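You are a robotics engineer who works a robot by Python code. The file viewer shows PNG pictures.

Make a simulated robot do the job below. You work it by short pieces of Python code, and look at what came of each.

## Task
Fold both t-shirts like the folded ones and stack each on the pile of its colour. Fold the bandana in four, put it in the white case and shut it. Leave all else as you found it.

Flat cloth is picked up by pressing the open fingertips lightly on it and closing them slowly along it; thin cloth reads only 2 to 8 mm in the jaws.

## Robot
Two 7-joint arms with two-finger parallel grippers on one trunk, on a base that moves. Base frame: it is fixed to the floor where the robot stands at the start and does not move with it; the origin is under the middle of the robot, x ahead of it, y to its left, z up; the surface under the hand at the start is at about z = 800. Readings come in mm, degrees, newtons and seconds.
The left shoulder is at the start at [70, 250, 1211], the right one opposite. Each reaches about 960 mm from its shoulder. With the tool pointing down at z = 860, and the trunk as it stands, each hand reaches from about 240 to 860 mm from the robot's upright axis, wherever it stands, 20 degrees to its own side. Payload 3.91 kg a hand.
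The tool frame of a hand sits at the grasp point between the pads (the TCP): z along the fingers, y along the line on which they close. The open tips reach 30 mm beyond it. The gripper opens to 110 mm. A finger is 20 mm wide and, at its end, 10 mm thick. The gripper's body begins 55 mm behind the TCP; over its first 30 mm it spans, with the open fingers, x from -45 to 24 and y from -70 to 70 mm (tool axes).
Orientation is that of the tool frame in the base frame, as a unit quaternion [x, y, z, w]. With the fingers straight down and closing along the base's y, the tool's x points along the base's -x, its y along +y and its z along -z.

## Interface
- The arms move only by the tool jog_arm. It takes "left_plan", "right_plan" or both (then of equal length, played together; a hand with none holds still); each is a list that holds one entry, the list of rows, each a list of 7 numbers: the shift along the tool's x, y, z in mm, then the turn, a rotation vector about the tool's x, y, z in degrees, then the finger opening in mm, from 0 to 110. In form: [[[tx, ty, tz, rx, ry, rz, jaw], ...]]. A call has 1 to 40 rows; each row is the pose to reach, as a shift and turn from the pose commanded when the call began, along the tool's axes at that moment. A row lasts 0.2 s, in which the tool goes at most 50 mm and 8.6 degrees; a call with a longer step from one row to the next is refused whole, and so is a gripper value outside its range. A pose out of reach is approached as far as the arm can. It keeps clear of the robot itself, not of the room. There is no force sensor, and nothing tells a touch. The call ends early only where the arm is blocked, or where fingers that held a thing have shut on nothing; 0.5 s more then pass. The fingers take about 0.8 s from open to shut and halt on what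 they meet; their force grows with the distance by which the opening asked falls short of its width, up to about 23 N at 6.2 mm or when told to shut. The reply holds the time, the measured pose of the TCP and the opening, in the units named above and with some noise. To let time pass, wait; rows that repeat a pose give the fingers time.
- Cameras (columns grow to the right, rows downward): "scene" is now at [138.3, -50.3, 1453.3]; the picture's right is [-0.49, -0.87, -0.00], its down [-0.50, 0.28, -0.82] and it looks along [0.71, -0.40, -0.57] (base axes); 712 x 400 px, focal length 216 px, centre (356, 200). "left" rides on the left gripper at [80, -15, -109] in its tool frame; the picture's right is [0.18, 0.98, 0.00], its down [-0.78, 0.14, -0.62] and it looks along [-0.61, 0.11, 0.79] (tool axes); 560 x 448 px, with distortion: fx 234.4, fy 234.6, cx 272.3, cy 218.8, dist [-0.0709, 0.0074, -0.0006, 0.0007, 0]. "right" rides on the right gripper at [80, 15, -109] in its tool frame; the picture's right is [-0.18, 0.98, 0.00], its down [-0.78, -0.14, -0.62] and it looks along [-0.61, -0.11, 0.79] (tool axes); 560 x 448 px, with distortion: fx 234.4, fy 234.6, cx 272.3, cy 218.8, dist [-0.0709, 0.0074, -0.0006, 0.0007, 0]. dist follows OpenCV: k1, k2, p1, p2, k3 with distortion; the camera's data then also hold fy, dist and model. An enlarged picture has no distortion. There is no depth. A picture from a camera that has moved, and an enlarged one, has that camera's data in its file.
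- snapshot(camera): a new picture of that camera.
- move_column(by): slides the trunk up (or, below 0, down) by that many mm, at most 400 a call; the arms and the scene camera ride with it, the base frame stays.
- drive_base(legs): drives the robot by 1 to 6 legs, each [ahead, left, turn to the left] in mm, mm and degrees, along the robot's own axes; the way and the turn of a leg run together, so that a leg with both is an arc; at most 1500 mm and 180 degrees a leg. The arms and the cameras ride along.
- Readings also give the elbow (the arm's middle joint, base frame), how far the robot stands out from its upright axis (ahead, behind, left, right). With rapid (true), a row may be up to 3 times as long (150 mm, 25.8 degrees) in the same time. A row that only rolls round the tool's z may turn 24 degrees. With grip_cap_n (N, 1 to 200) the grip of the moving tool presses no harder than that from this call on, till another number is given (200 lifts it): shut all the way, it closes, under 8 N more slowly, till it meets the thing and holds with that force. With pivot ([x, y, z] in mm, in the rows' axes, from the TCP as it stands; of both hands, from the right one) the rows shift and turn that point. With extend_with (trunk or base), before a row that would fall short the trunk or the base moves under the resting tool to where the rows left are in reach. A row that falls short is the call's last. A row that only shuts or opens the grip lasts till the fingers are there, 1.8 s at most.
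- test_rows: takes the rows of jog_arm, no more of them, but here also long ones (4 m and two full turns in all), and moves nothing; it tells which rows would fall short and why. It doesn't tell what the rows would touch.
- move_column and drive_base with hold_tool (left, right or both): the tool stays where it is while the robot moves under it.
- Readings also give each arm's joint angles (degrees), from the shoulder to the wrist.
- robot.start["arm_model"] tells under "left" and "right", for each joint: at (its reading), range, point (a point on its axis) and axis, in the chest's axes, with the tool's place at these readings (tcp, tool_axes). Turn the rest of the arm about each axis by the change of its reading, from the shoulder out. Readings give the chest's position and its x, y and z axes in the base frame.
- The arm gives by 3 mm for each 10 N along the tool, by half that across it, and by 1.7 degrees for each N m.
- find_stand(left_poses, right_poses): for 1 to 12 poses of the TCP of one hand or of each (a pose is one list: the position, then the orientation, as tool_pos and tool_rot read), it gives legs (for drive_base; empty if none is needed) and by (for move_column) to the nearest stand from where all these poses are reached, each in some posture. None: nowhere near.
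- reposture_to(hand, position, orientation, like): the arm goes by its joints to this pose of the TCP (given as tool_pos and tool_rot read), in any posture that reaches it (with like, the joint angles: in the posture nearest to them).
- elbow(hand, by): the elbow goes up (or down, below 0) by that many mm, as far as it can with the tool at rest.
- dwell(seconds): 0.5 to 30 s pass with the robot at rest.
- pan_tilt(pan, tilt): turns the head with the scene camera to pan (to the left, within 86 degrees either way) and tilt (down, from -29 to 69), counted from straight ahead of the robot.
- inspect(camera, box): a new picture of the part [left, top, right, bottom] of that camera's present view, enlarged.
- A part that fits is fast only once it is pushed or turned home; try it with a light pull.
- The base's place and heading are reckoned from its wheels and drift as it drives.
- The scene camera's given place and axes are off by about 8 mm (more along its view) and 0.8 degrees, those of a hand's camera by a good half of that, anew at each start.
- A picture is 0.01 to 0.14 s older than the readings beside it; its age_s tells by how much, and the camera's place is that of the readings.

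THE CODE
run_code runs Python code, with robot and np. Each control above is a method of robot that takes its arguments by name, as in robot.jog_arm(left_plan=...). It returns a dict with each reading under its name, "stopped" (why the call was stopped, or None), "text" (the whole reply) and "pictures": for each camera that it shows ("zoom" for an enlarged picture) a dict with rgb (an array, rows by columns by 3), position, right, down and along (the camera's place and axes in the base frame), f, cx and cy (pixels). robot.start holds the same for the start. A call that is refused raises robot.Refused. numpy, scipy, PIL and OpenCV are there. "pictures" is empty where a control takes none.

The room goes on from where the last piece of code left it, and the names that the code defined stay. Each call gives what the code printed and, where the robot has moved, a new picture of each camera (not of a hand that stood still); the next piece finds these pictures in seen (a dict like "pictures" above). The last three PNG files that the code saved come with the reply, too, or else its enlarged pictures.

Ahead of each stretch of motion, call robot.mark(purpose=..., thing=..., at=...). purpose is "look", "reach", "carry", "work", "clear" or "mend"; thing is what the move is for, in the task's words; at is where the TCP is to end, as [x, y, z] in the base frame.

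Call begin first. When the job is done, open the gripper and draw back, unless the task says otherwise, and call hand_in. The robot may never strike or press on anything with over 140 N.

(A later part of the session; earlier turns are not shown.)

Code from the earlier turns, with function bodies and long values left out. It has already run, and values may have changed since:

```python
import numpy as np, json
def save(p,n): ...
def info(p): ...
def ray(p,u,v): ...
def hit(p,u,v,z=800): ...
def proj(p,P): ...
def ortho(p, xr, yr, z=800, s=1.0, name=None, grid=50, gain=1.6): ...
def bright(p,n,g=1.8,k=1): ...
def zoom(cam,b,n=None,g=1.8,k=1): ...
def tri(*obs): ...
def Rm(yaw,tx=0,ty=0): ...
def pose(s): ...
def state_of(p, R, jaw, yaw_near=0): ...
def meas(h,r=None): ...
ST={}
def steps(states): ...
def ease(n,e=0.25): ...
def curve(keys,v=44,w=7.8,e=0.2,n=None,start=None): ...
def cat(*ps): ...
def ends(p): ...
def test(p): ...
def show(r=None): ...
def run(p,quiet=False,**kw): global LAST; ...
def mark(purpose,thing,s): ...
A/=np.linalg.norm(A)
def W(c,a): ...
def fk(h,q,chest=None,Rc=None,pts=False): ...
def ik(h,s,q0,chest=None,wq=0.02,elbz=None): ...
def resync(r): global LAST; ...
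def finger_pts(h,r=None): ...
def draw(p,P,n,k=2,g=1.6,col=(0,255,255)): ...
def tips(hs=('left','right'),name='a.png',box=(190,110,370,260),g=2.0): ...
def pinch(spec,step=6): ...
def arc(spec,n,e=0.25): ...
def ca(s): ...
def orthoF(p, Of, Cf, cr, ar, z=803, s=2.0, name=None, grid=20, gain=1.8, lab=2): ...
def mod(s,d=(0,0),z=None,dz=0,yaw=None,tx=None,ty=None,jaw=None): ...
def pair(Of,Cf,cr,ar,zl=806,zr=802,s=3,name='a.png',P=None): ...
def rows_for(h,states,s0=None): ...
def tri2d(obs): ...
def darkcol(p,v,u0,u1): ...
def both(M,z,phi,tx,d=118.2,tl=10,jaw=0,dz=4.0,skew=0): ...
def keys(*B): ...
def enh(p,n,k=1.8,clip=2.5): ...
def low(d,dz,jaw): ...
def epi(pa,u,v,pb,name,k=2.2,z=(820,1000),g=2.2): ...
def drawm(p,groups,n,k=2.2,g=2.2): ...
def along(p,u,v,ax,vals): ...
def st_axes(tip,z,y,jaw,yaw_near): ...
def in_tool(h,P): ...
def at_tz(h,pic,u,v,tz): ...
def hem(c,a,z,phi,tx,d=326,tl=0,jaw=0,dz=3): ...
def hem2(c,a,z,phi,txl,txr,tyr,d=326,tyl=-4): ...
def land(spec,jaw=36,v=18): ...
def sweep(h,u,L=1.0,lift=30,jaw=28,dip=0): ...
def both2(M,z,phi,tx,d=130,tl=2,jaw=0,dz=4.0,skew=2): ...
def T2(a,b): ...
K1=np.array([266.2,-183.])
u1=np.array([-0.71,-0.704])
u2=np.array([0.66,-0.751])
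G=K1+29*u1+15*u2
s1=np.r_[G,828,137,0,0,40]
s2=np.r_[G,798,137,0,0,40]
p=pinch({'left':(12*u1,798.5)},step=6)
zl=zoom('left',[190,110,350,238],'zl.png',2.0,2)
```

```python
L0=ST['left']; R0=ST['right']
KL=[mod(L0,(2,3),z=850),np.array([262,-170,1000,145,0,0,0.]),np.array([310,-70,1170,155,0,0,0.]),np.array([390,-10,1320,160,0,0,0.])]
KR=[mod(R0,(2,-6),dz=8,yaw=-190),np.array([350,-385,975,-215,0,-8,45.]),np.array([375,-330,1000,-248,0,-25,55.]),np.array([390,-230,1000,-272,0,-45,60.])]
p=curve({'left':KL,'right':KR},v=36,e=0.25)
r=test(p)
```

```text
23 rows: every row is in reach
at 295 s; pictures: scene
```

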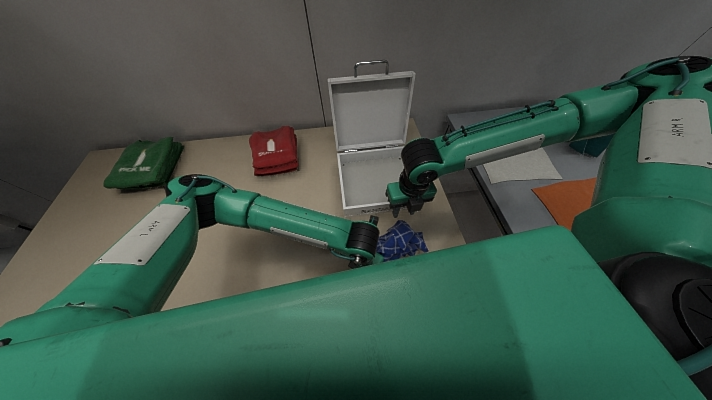

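```python
mark('carry','bandana',KL[-1]); run(p)
ps=robot.snapshot(camera='scene')['pictures']['scene']
uv=proj(ps,np.array([390,-20,980.])); print(uv)
zs=zoom('scene',[uv[0]-110,uv[1]-70,uv[0]+110,uv[1]+60],'zs.png',1.8,2)
pr=robot.snapshot(camera='right')['pictures']['right']; bright(pr,'r.png',1.8,2)
pl=robot.snapshot(camera='left')['pictures']['left']; bright(pl,'l.png',1.8,2)
```

```text
left tip [ 390.1  -10.6 1319.9  159.7   -0.2   -0.2    2.3] err [ 0.1 -0.6 -0.1 -0.3 -0.2 -0.2] J [122, 39, -84, 111, -56, 104, 56] elb [287, 333, 1442]
right tip [ 389.8 -230.1 1000.1 -271.9    0.   -45.2   59.7] err [-0.2 -0.1  0.1  0.1  0.  -0.2] J [85, 56, -104, 128, 94, -35, -25] elb [263, -727, 1241]
t 300.3 base [-48.0, -158.1, 0.8] chest [-44.7, -158.6, 1267.9] stopped None
[275.4 210. ]
at 303 s; pictures: scene, right, left, zs.png, r.png, l.png
```

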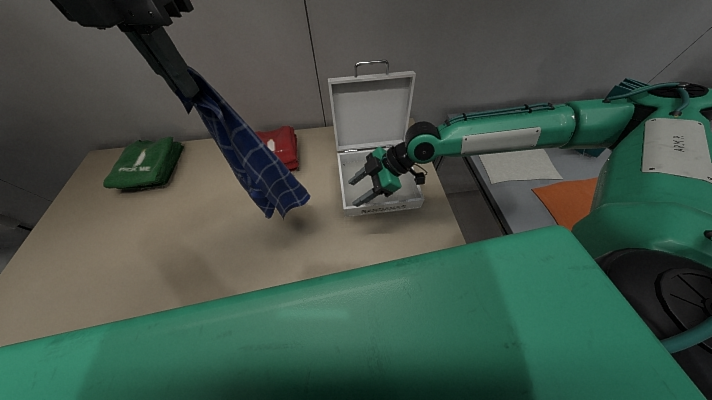

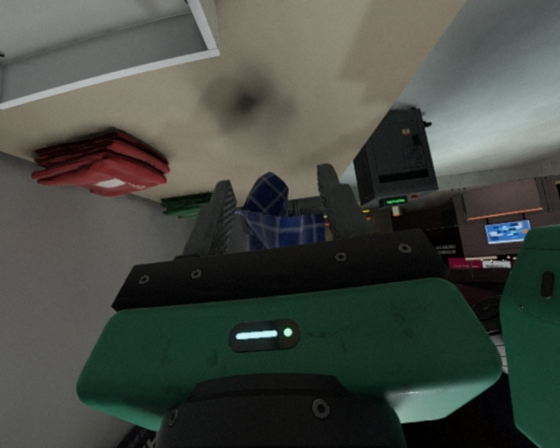

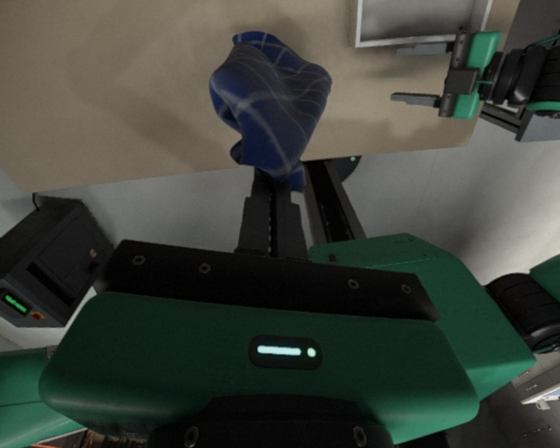

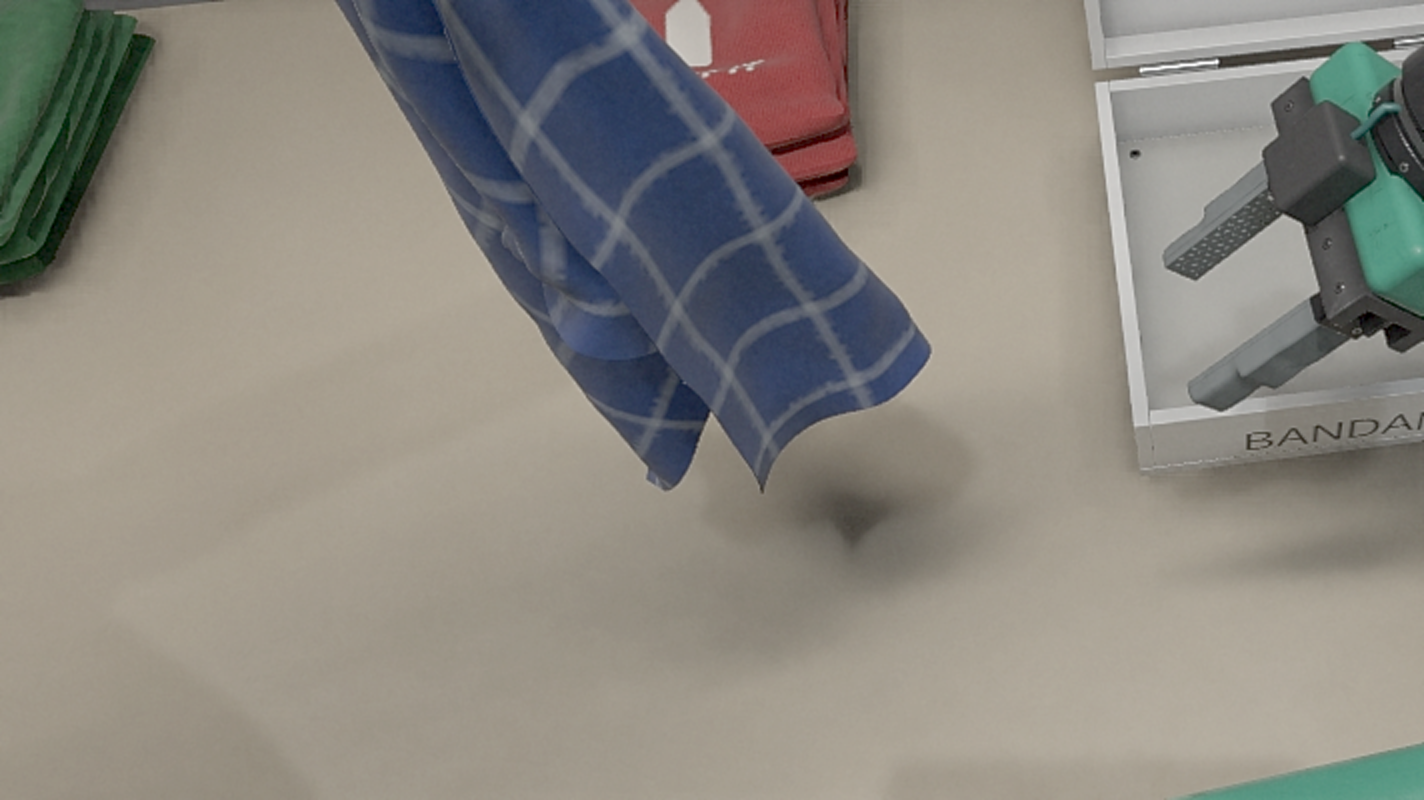

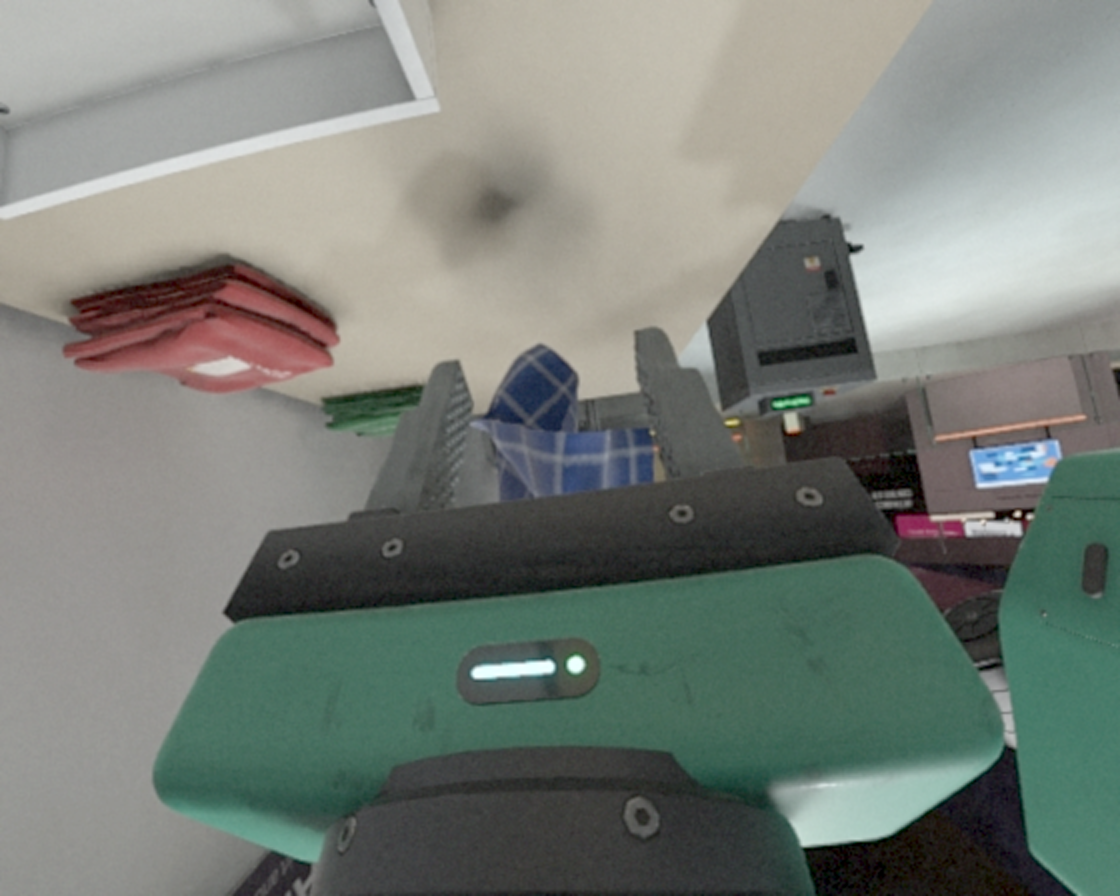

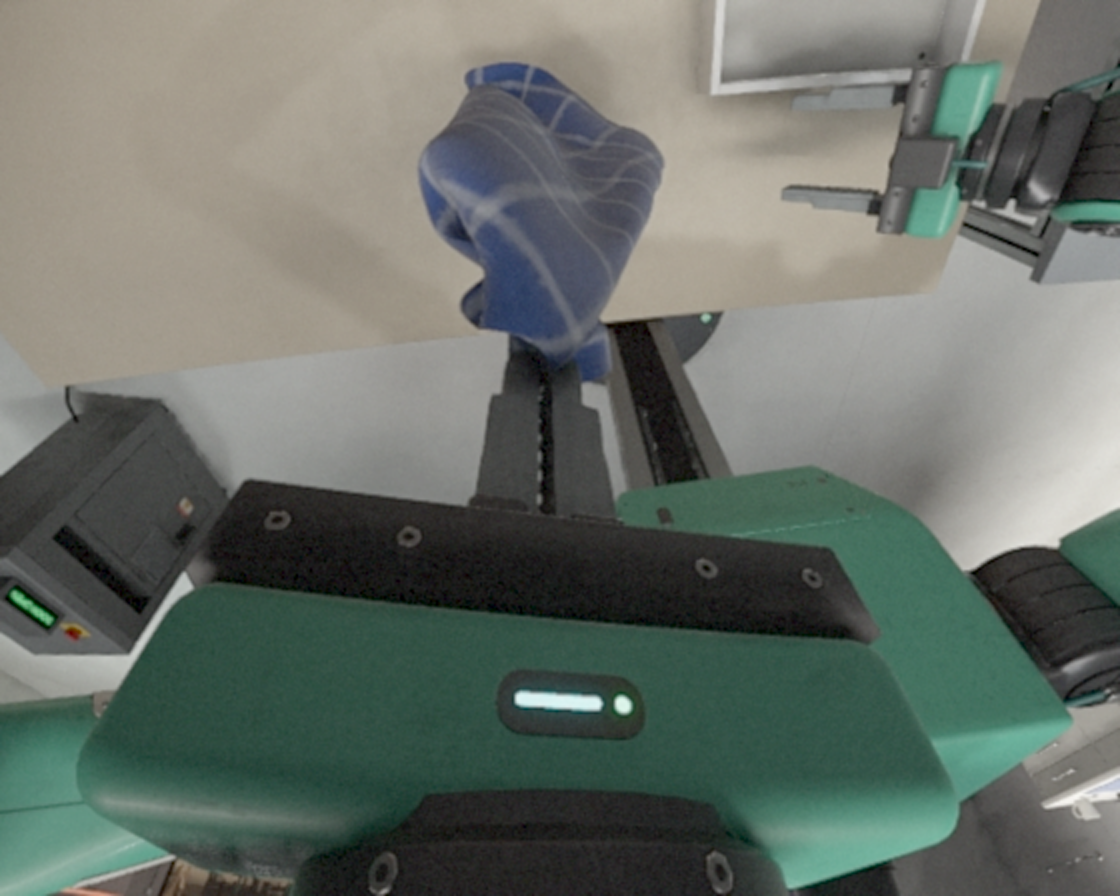

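```python
zs=zoom('scene',[225,150,335,235],'zs.png',2.0,2)
zr=zoom('right',[215,160,355,260],'zr.png',2.0,2)
zs2=zoom('scene',[140,40,330,235],'zs2.png',2.2,2)
```

```text
at 303 s; pictures: zs.png, zr.png, zs2.png
```

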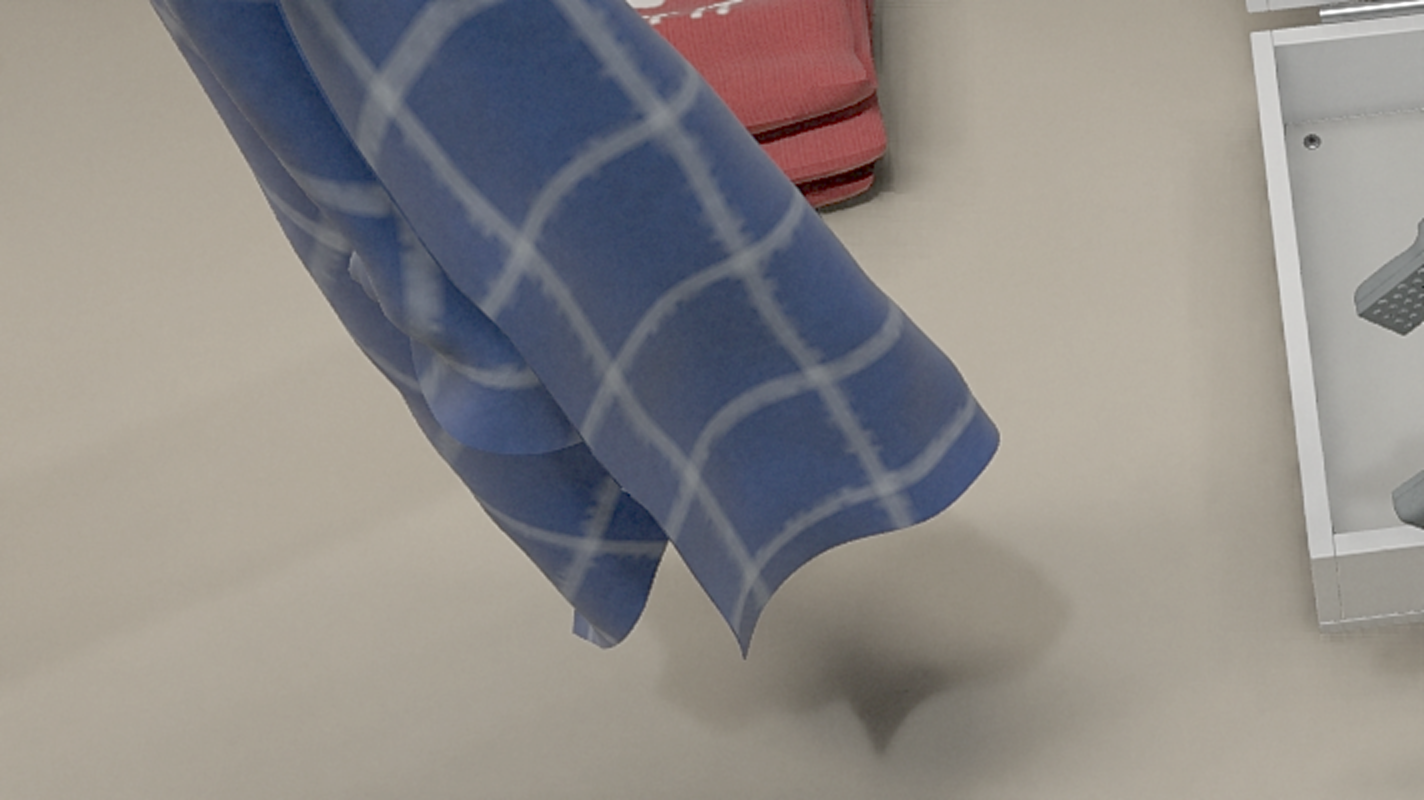

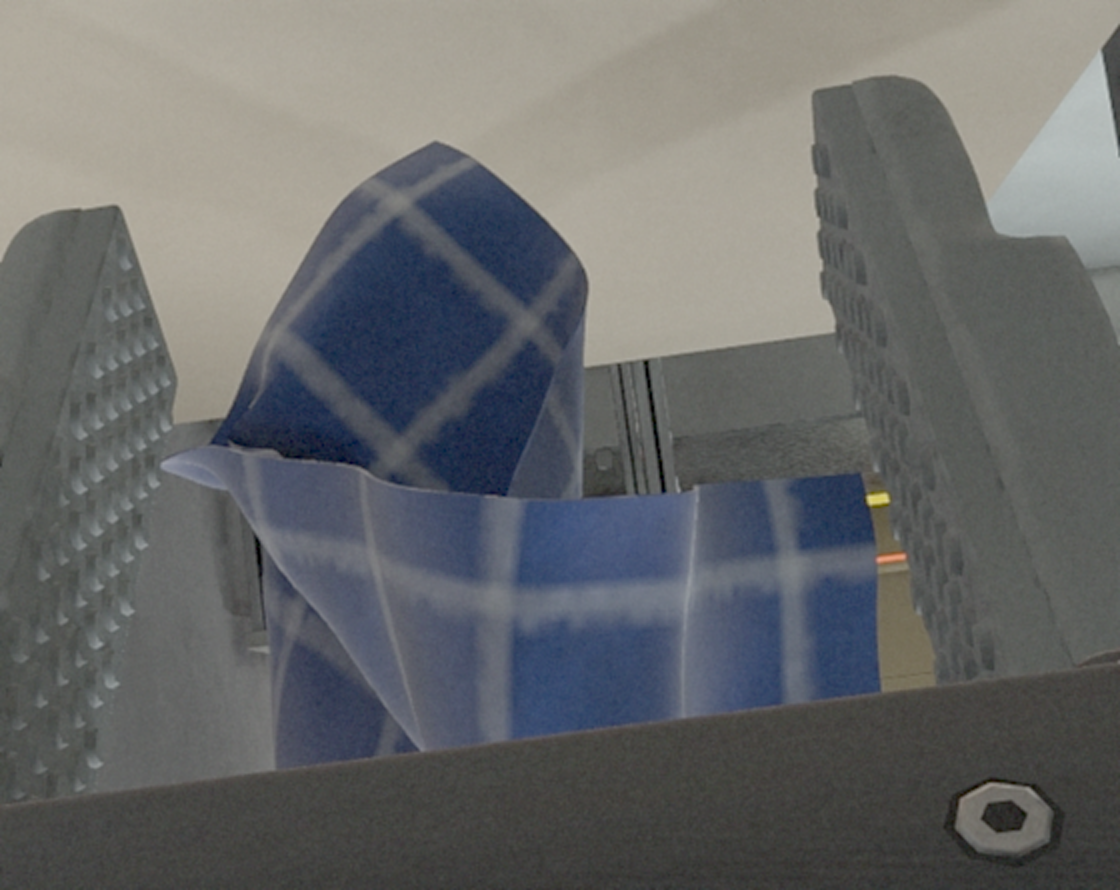

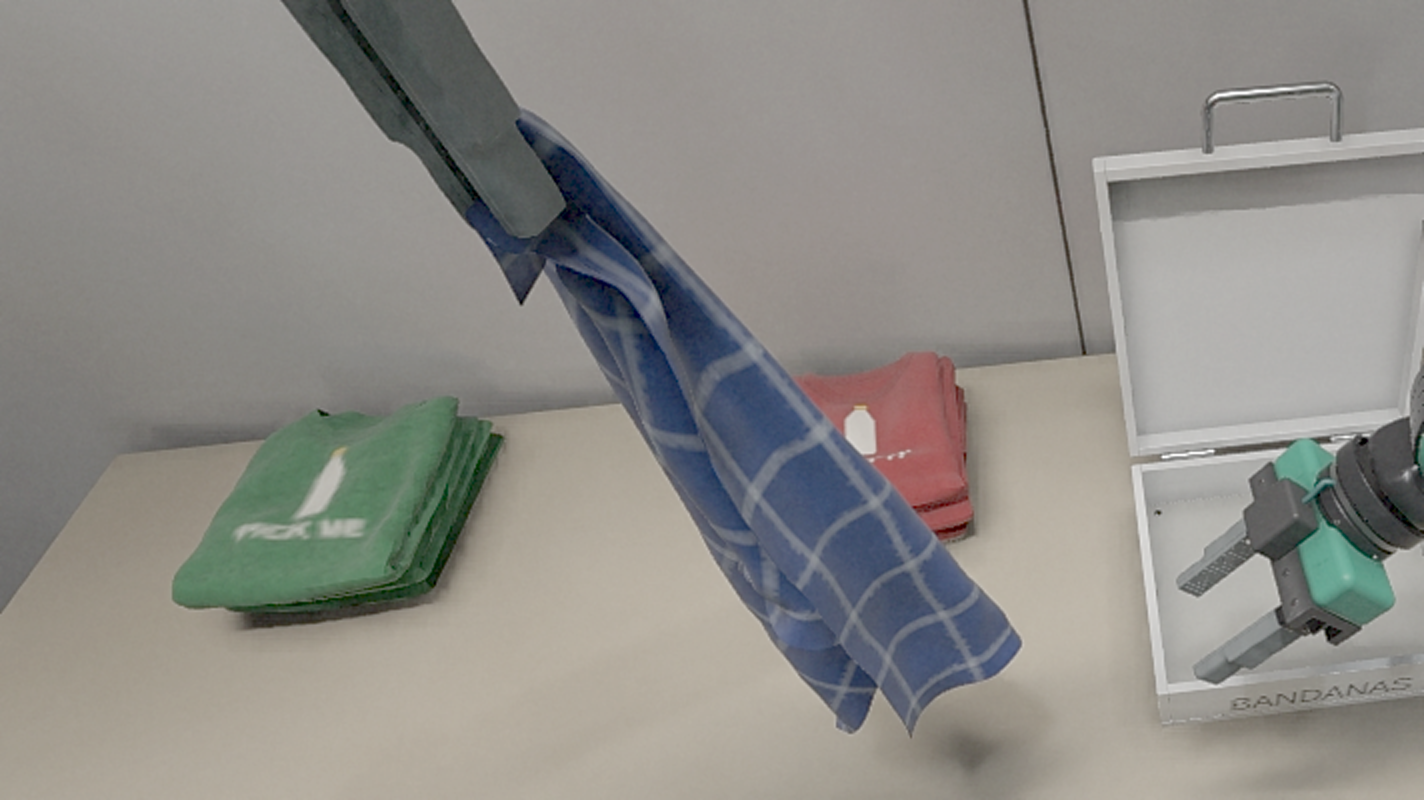

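```python
def T2(a,b): return tri((zs,a[0]/2,a[1]/2),(zr,b[0]/2,b[1]/2))
print('corner',T2((745,658),(861,474)))
print('edge stripe',T2((738,630),(877,555)))
print('bottom s1',T2((765,597),(780,479)))
print('cross1',T2((754,575),(790,568)))
print('bottom s2',T2((905,526),(502,498)))
print('cross2',T2((884,487),(497,603)))
print('K3',T2((574,632),(436,142)))
```

```text
corner (array([344.4, -45.6, 999.9]), [0.9, 0.9])
edge stripe (array([ 344.1,  -48.2, 1015.1]), [1.0, 1.0])
bottom s1 (array([ 360. ,  -51.6, 1000.1]), [2.2, 2.2])
cross1 (array([ 359.5,  -52.6, 1015.5]), [0.8, 0.8])
bottom s2 (array([394.4, -87. , 993.8]), [11.4, 11.4])
cross2 (array([ 397.6,  -85.5, 1010.4]), [11.5, 11.5])
K3 (array([423.2,  35.4, 896.8]), [0.2, 0.2])
at 303 s; pictures: none, as the robot has not moved
```

```python
L1=mod(ST['left'],yaw=250)
R1=np.array([402,-116,1030,-295,0,-68,36.])
p=curve({'left':[mod(ST['left'],yaw=215),L1],'right':[np.array([385,-185,1020,-286,0,-60,46.]),R1]},v=30,w=7,e=0.3)
r=test(p)
if 'every row' in r['text']:
    mark('reach','bandana',R1); run(p)
    ps=robot.snapshot(camera='scene')['pictures']['scene']
    uv=proj(ps,np.array([420,-60,1010.])); print(uv)
    zs=zoom('scene',[uv[0]-55,uv[1]-40,uv[0]+55,uv[1]+40],'zs.png',2.0,2)
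    zr=zoom('right',[195,100,375,260],'zr.png',2.0,2)
```

```text
19 rows: every row is in reach
left tip [ 389.8   -9.9 1319.4  250.     0.1    0.1    2.3] err [-0.2  0.1 -0.6  0.   0.1  0.1] J [135, 39, -100, 111, -51, 96, 140] elb [248, 330, 1494]
right tip [ 402.  -115.7 1030.4 -295.    -0.2  -68.2   35.5] err [-0.   0.3  0.4 -0.  -0.2 -0.2] J [51, 44, -78, 133, 24, -35, 37] elb [265, -667, 1081]
t 307.3 base [-48.0, -158.1, 0.8] chest [-45.3, -158.1, 1267.3] stopped None
[287.5 191.7]
at 308 s; pictures: scene, right, left, zs.png, zr.png
```

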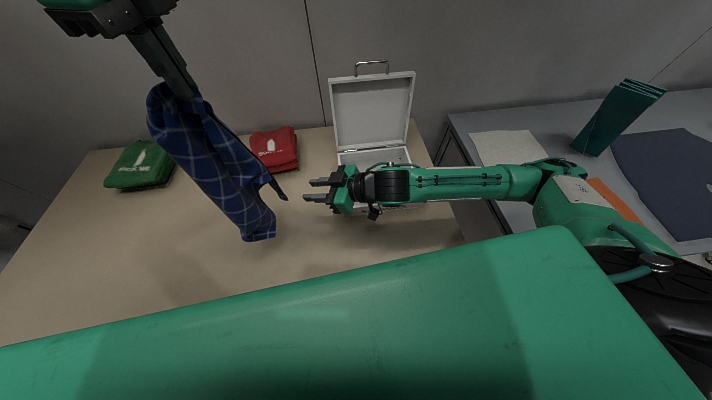

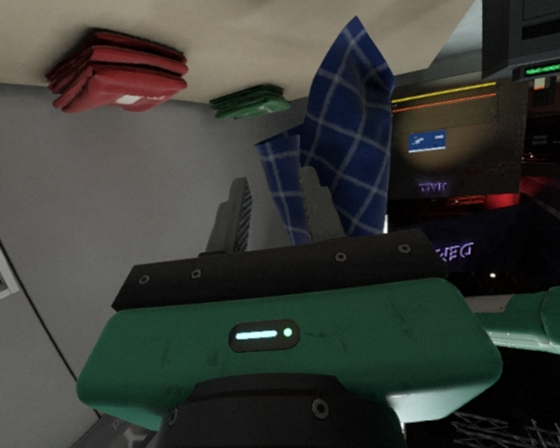

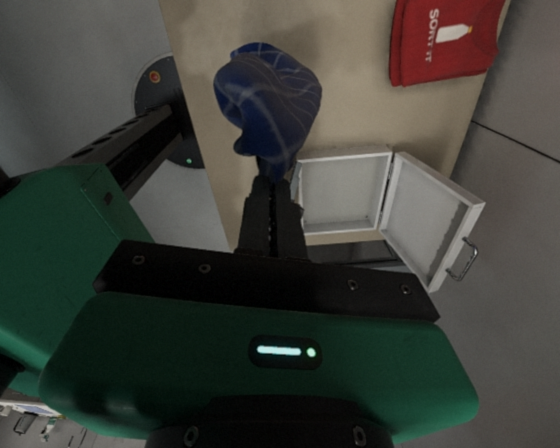

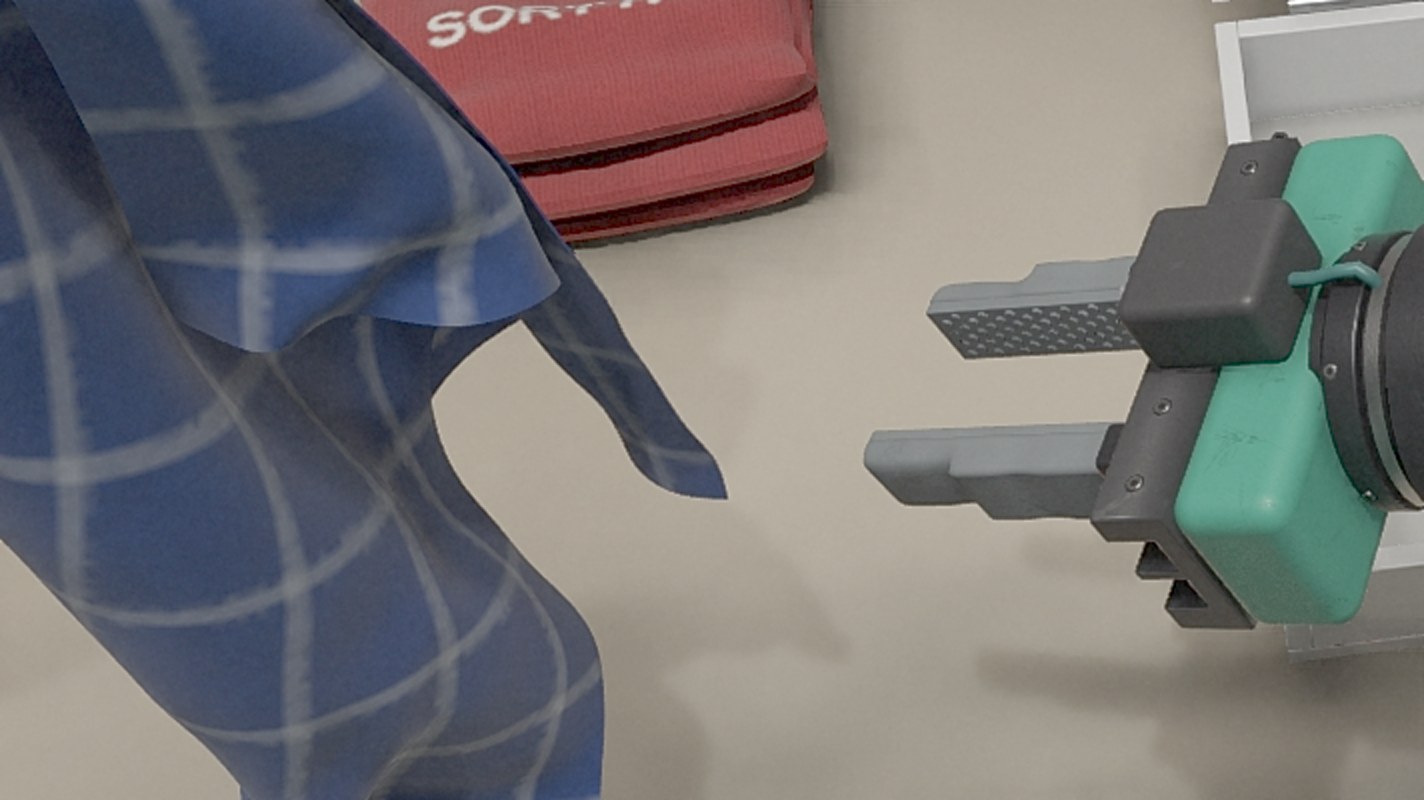

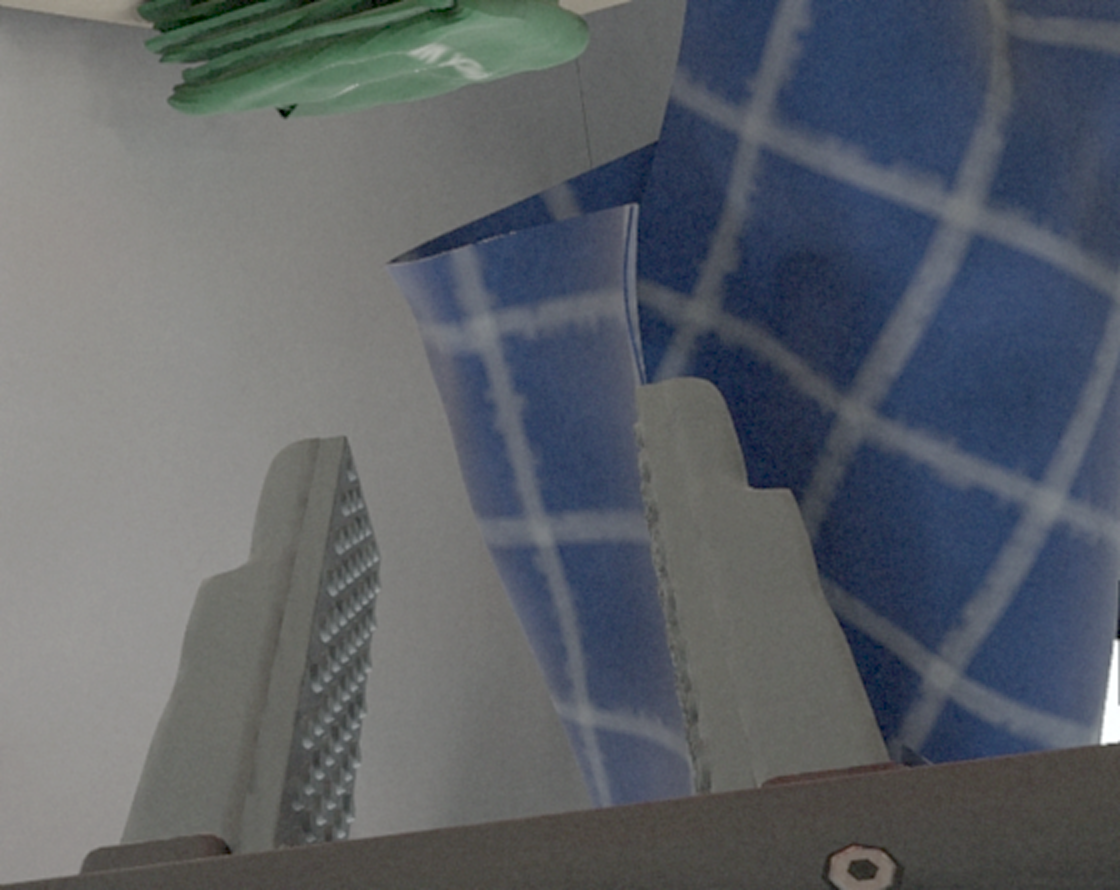

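```python
X,res=T2((727,498),(637,205)); print('corner',X,res)
print('edge stripe',T2((708,456),(636,290)))
print('s1 bottom',T2((655,483),(627,207)))
print('edge stripe2',T2((627,352),(660,520)))
P,R=pose(ST['right']); print('in tool',R.T@(X-P))
zs_=zoom('scene',[uv[0]-55,uv[1]-40,uv[0]+55,uv[1]+40],'zs.png',2.0,2)
zr_=zoom('right',[255,115,345,187],'zr.png',2.0,2)
```

```text
corner [399.9 -58.3 996.2] [0.6, 0.6]
edge stripe (array([ 403.6,  -56.8, 1009.3]), [1.7, 1.7])
s1 bottom (array([409.2, -39.7, 995.1]), [0.5, 0.5])
edge stripe2 (array([ 409. ,  -48.2, 1049.1]), [2.3, 2.3])
in tool [12.1 26.3 90.3]
at 308 s; pictures: zs.png, zr.png
```

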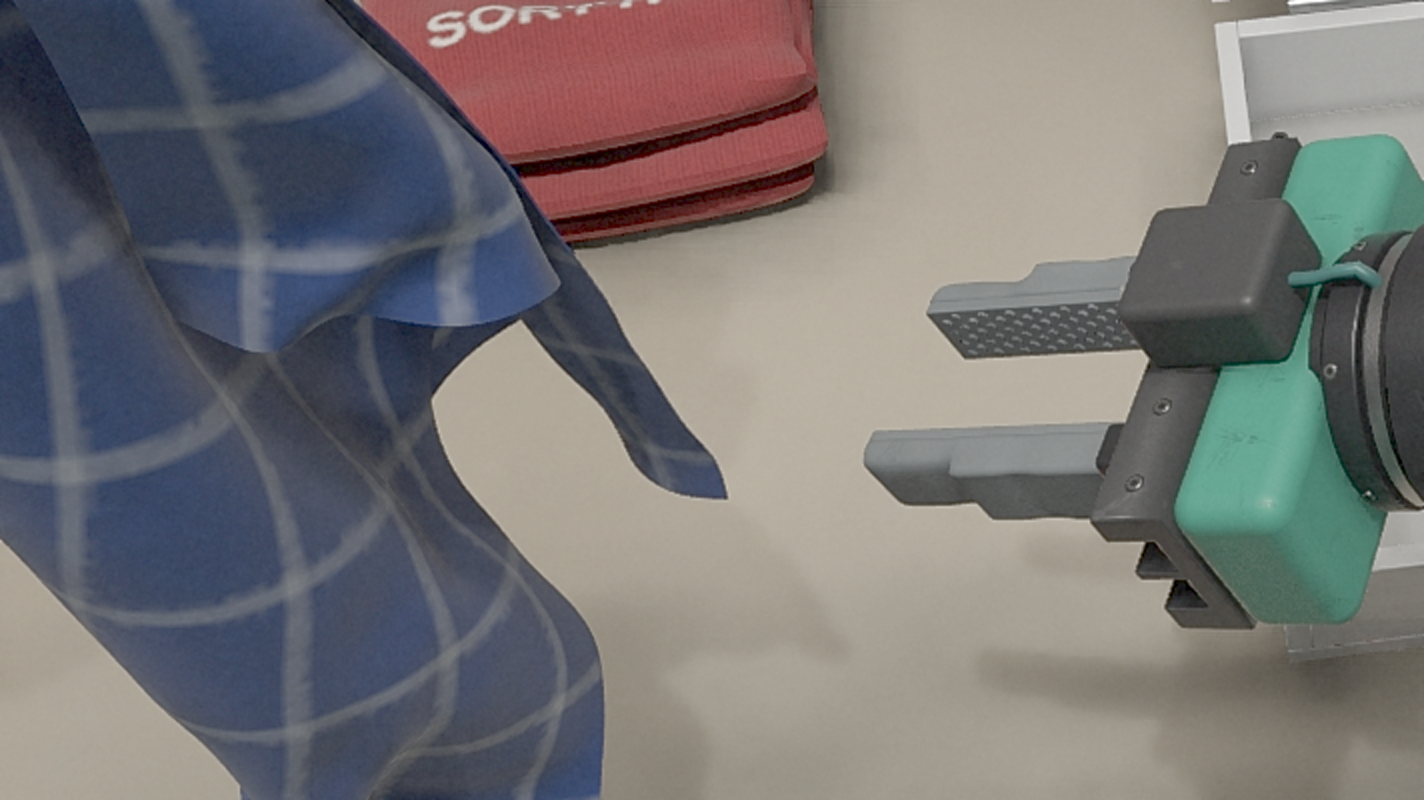

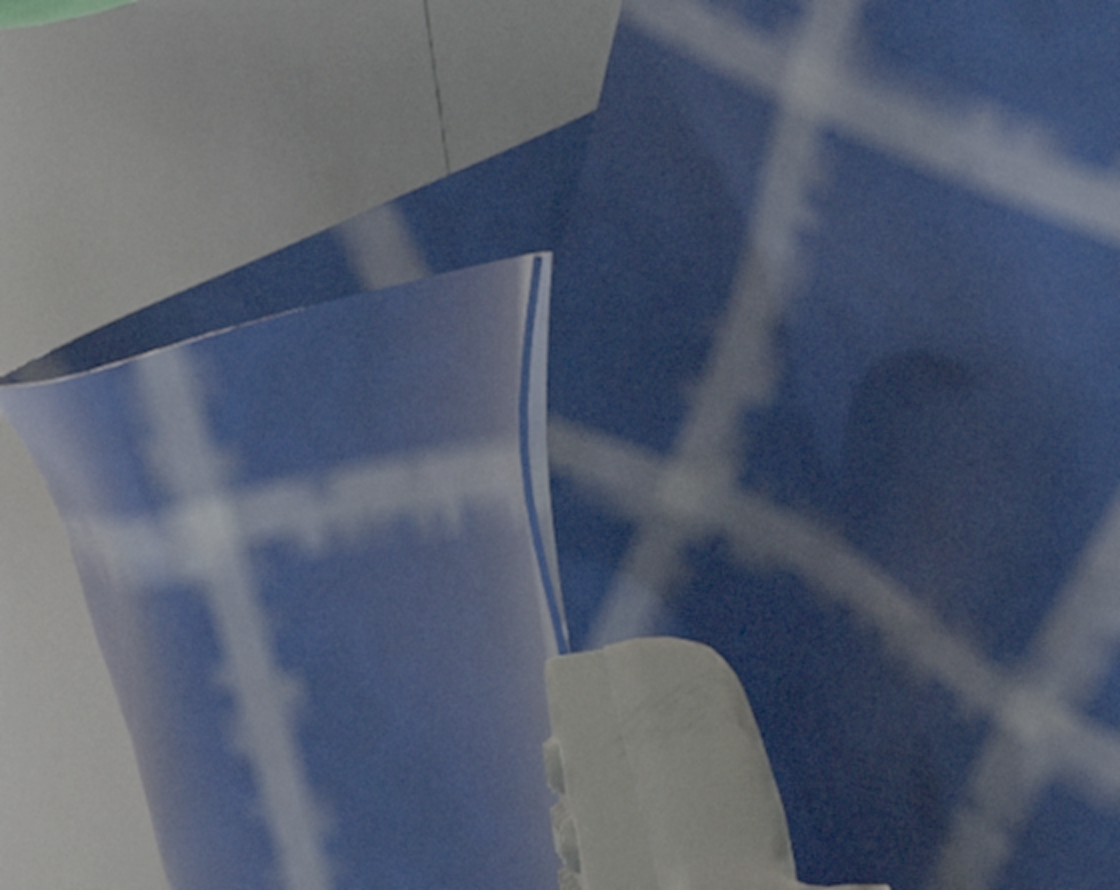

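```python
m=meas('right'); P,R=pose(m)
for a in((-10,-17.75,30),(10,-17.75,30),(-10,17.75,30)):
    Q=P+R@np.array(a); print(a,np.round(proj(zs,Q)*2),np.round(proj(zr,Q)*2))
Xa,_=T2((927,315),(379,565)); Xb,_=T2((966,358),(346,437))
print(R.T@(Xa-P),R.T@(Xb-P))
```

```text
(-10, -17.75, 30) [927. 303.] [366. 587.]
(10, -17.75, 30) [967. 351.] [328. 456.]
(-10, 17.75, 30) [875. 417.] [632. 547.]
[ -7.4 -15.6  30.8] [ 11.3 -15.8  30.8]
at 308 s; pictures: none, as the robot has not moved
```

```python
R2=np.array([411.5,-38,1006,-296,0,-70,30.])
p=curve({'right':[np.array([396,-78,1020,-296,0,-70,34.]),R2]},v=20,e=0.35)
mark('reach','bandana',R2); run(p,quiet=True)
zs=zoom('scene',[uv[0]-45,uv[1]-30,uv[0]+45,uv[1]+30],'zs.png',2.0,1.5)
zr=zoom('right',[195,110,355,238],'zr.png',2.0,1.5); show()
```

```text
left tip [ 390.    -9.8 1319.6  250.     0.1    0.1    2.3] err [-0.   0.2 -0.4  0.   0.1  0.1] J [135, 39, -100, 111, -51, 96, 140] elb [248, 330, 1494]
right tip [ 411.2  -38.  1006.8 -295.9    0.1  -70.1   29.6] err [-0.3 -0.   0.8  0.1  0.1 -0.1] J [46, 30, -78, 125, 16, -39, 39] elb [286, -589, 1026]
t 310.1 base [-48.0, -158.0, 0.8] chest [-45.1, -157.6, 1267.3] stopped None
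at 310 s; pictures: scene, right, zs.png, zr.png
```

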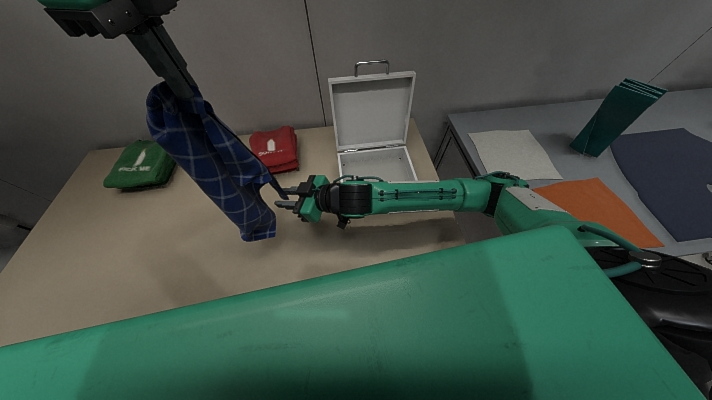

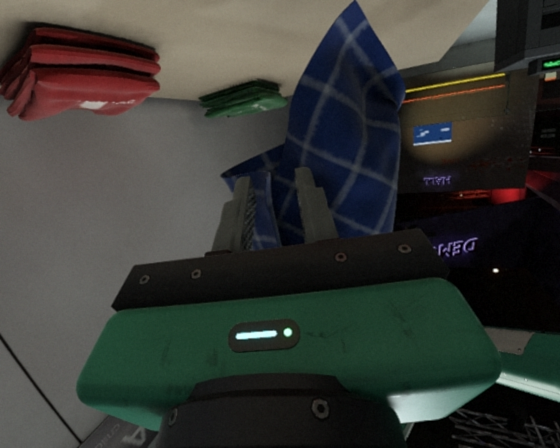

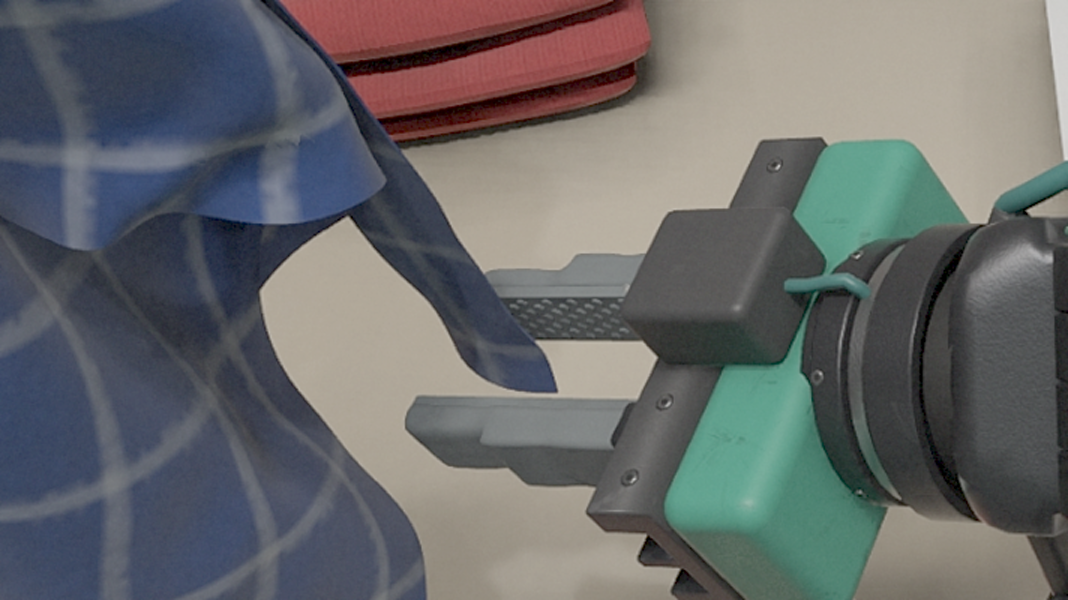

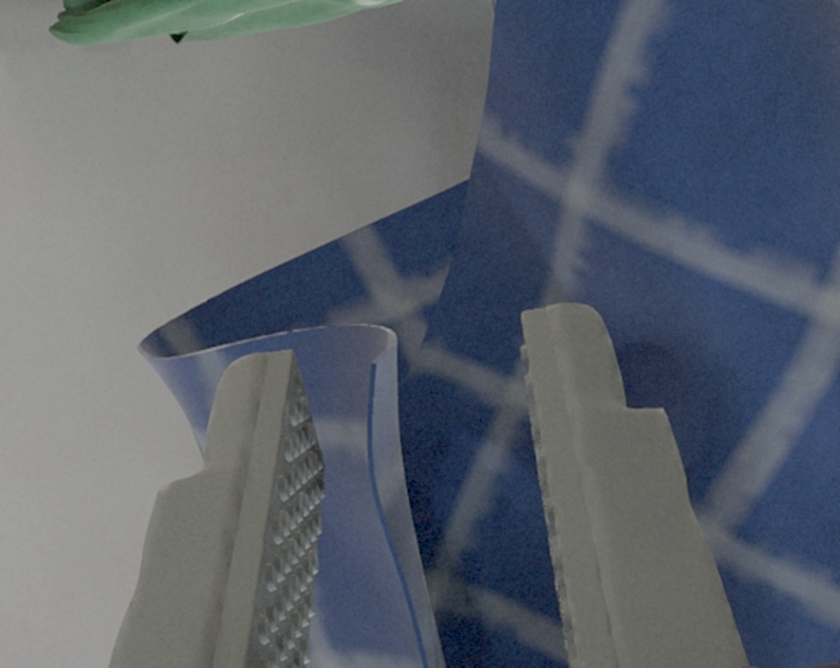

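```python
s=mod(ST['right'],jaw=0)
mark('work','bandana',s); run({'right':np.array([s])})
zs=zoom('scene',[uv[0]-45,uv[1]-30,uv[0]+45,uv[1]+30],'zs.png',2.0,1.5)
zr=zoom('right',[195,110,355,238],'zr.png',2.0,1.5)
```

```text
left tip [ 390.    -9.9 1319.6  250.     0.1    0.1    2.3] err [-0.   0.1 -0.4  0.   0.1  0.1] J [135, 39, -100, 111, -51, 96, 140] elb [248, 330, 1494]
right tip [ 411.2  -38.5 1005.9 -296.     0.2  -70.     2. ] err [-0.3 -0.5 -0.1  0.   0.2 -0. ] J [46, 30, -78, 125, 16, -38, 39] elb [286, -590, 1026]
t 310.7 base [-48.0, -158.1, 0.8] chest [-45.1, -157.7, 1267.3] stopped None
at 311 s; pictures: scene, right, zs.png, zr.png
```

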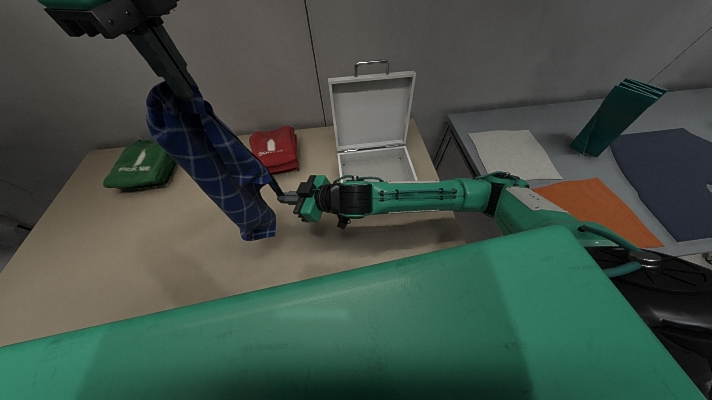

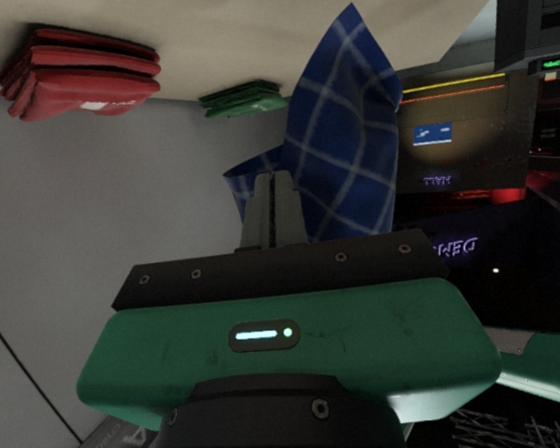

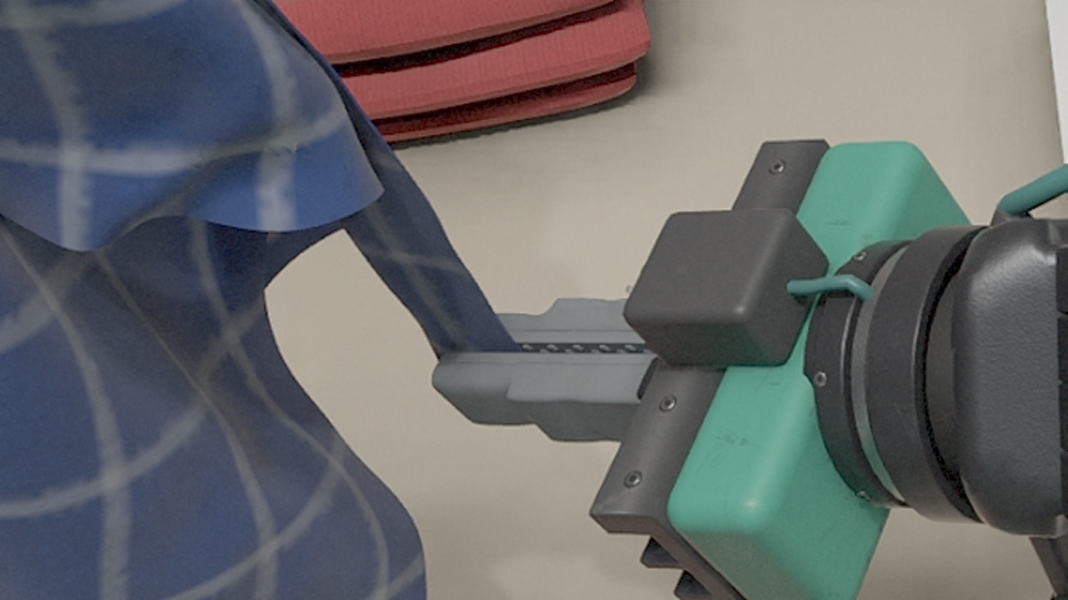

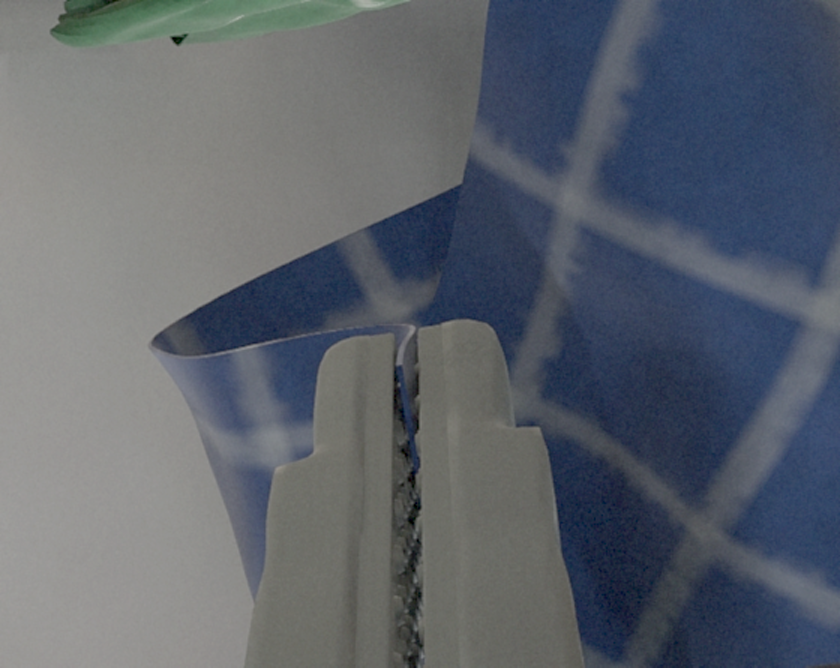

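```python
L0=ST['left'].copy(); R0=ST['right'].copy()
M0=(L0[:3]+R0[:3])/2; d0=L0[:3]-R0[:3]; print(np.linalg.norm(d0))
M1=np.r_[W(105,105),1195]; d1=np.r_[A,0]*314; print(M1)
L1=np.r_[M1+d1/2,180,0,-12,0]; R1=np.r_[M1-d1/2,-275,0,-12,0]
KL=[];KR=[]
for f in(0.25,0.5,0.75,1):
    d=d0*(1-f)+d1*f; d*= (316*(1-f)+314*f-14*np.sin(np.pi*f))/np.linalg.norm(d)
    M=M0+(M1-M0)*f
    KL.append(np.r_[M+d/2,L0[3:]+(L1-L0)[3:]*f]); KR.append(np.r_[M-d/2,R0[3:]+(R1-R0)[3:]*f])
p=curve({'left':KL,'right':KR},v=28,w=6,e=0.3)
r=test(p)
if 'every row' in r['text']:
    mark('carry','bandana',R1); run(p)
    zs=zoom('scene',[150,70,380,240],'zs.png',2.2,2)
```

```text
315.9782429218822
[ 558.2   22.3 1195. ]
18 rows: every row is in reach
left tip [ 570.5  177.6 1195.7  179.9   -0.   -12.2    2.3] err [-0.5 -1.2  0.7 -0.1 -0.  -0.2] J [111, 45, -101, 80, -70, 106, 35] elb [294, 364, 1369]
right tip [ 545.  -135.2 1195.2 -275.2   -0.1  -12.2    2. ] err [-0.4 -1.   0.2 -0.2 -0.1 -0.2] J [104, 20, -87, 89, 106, -86, -14] elb [397, -522, 1359]
t 315.9 base [-48.0, -158.1, 0.8] chest [-43.6, -156.9, 1268.2] stopped None
at 317 s; pictures: scene, right, left, zs.png
```

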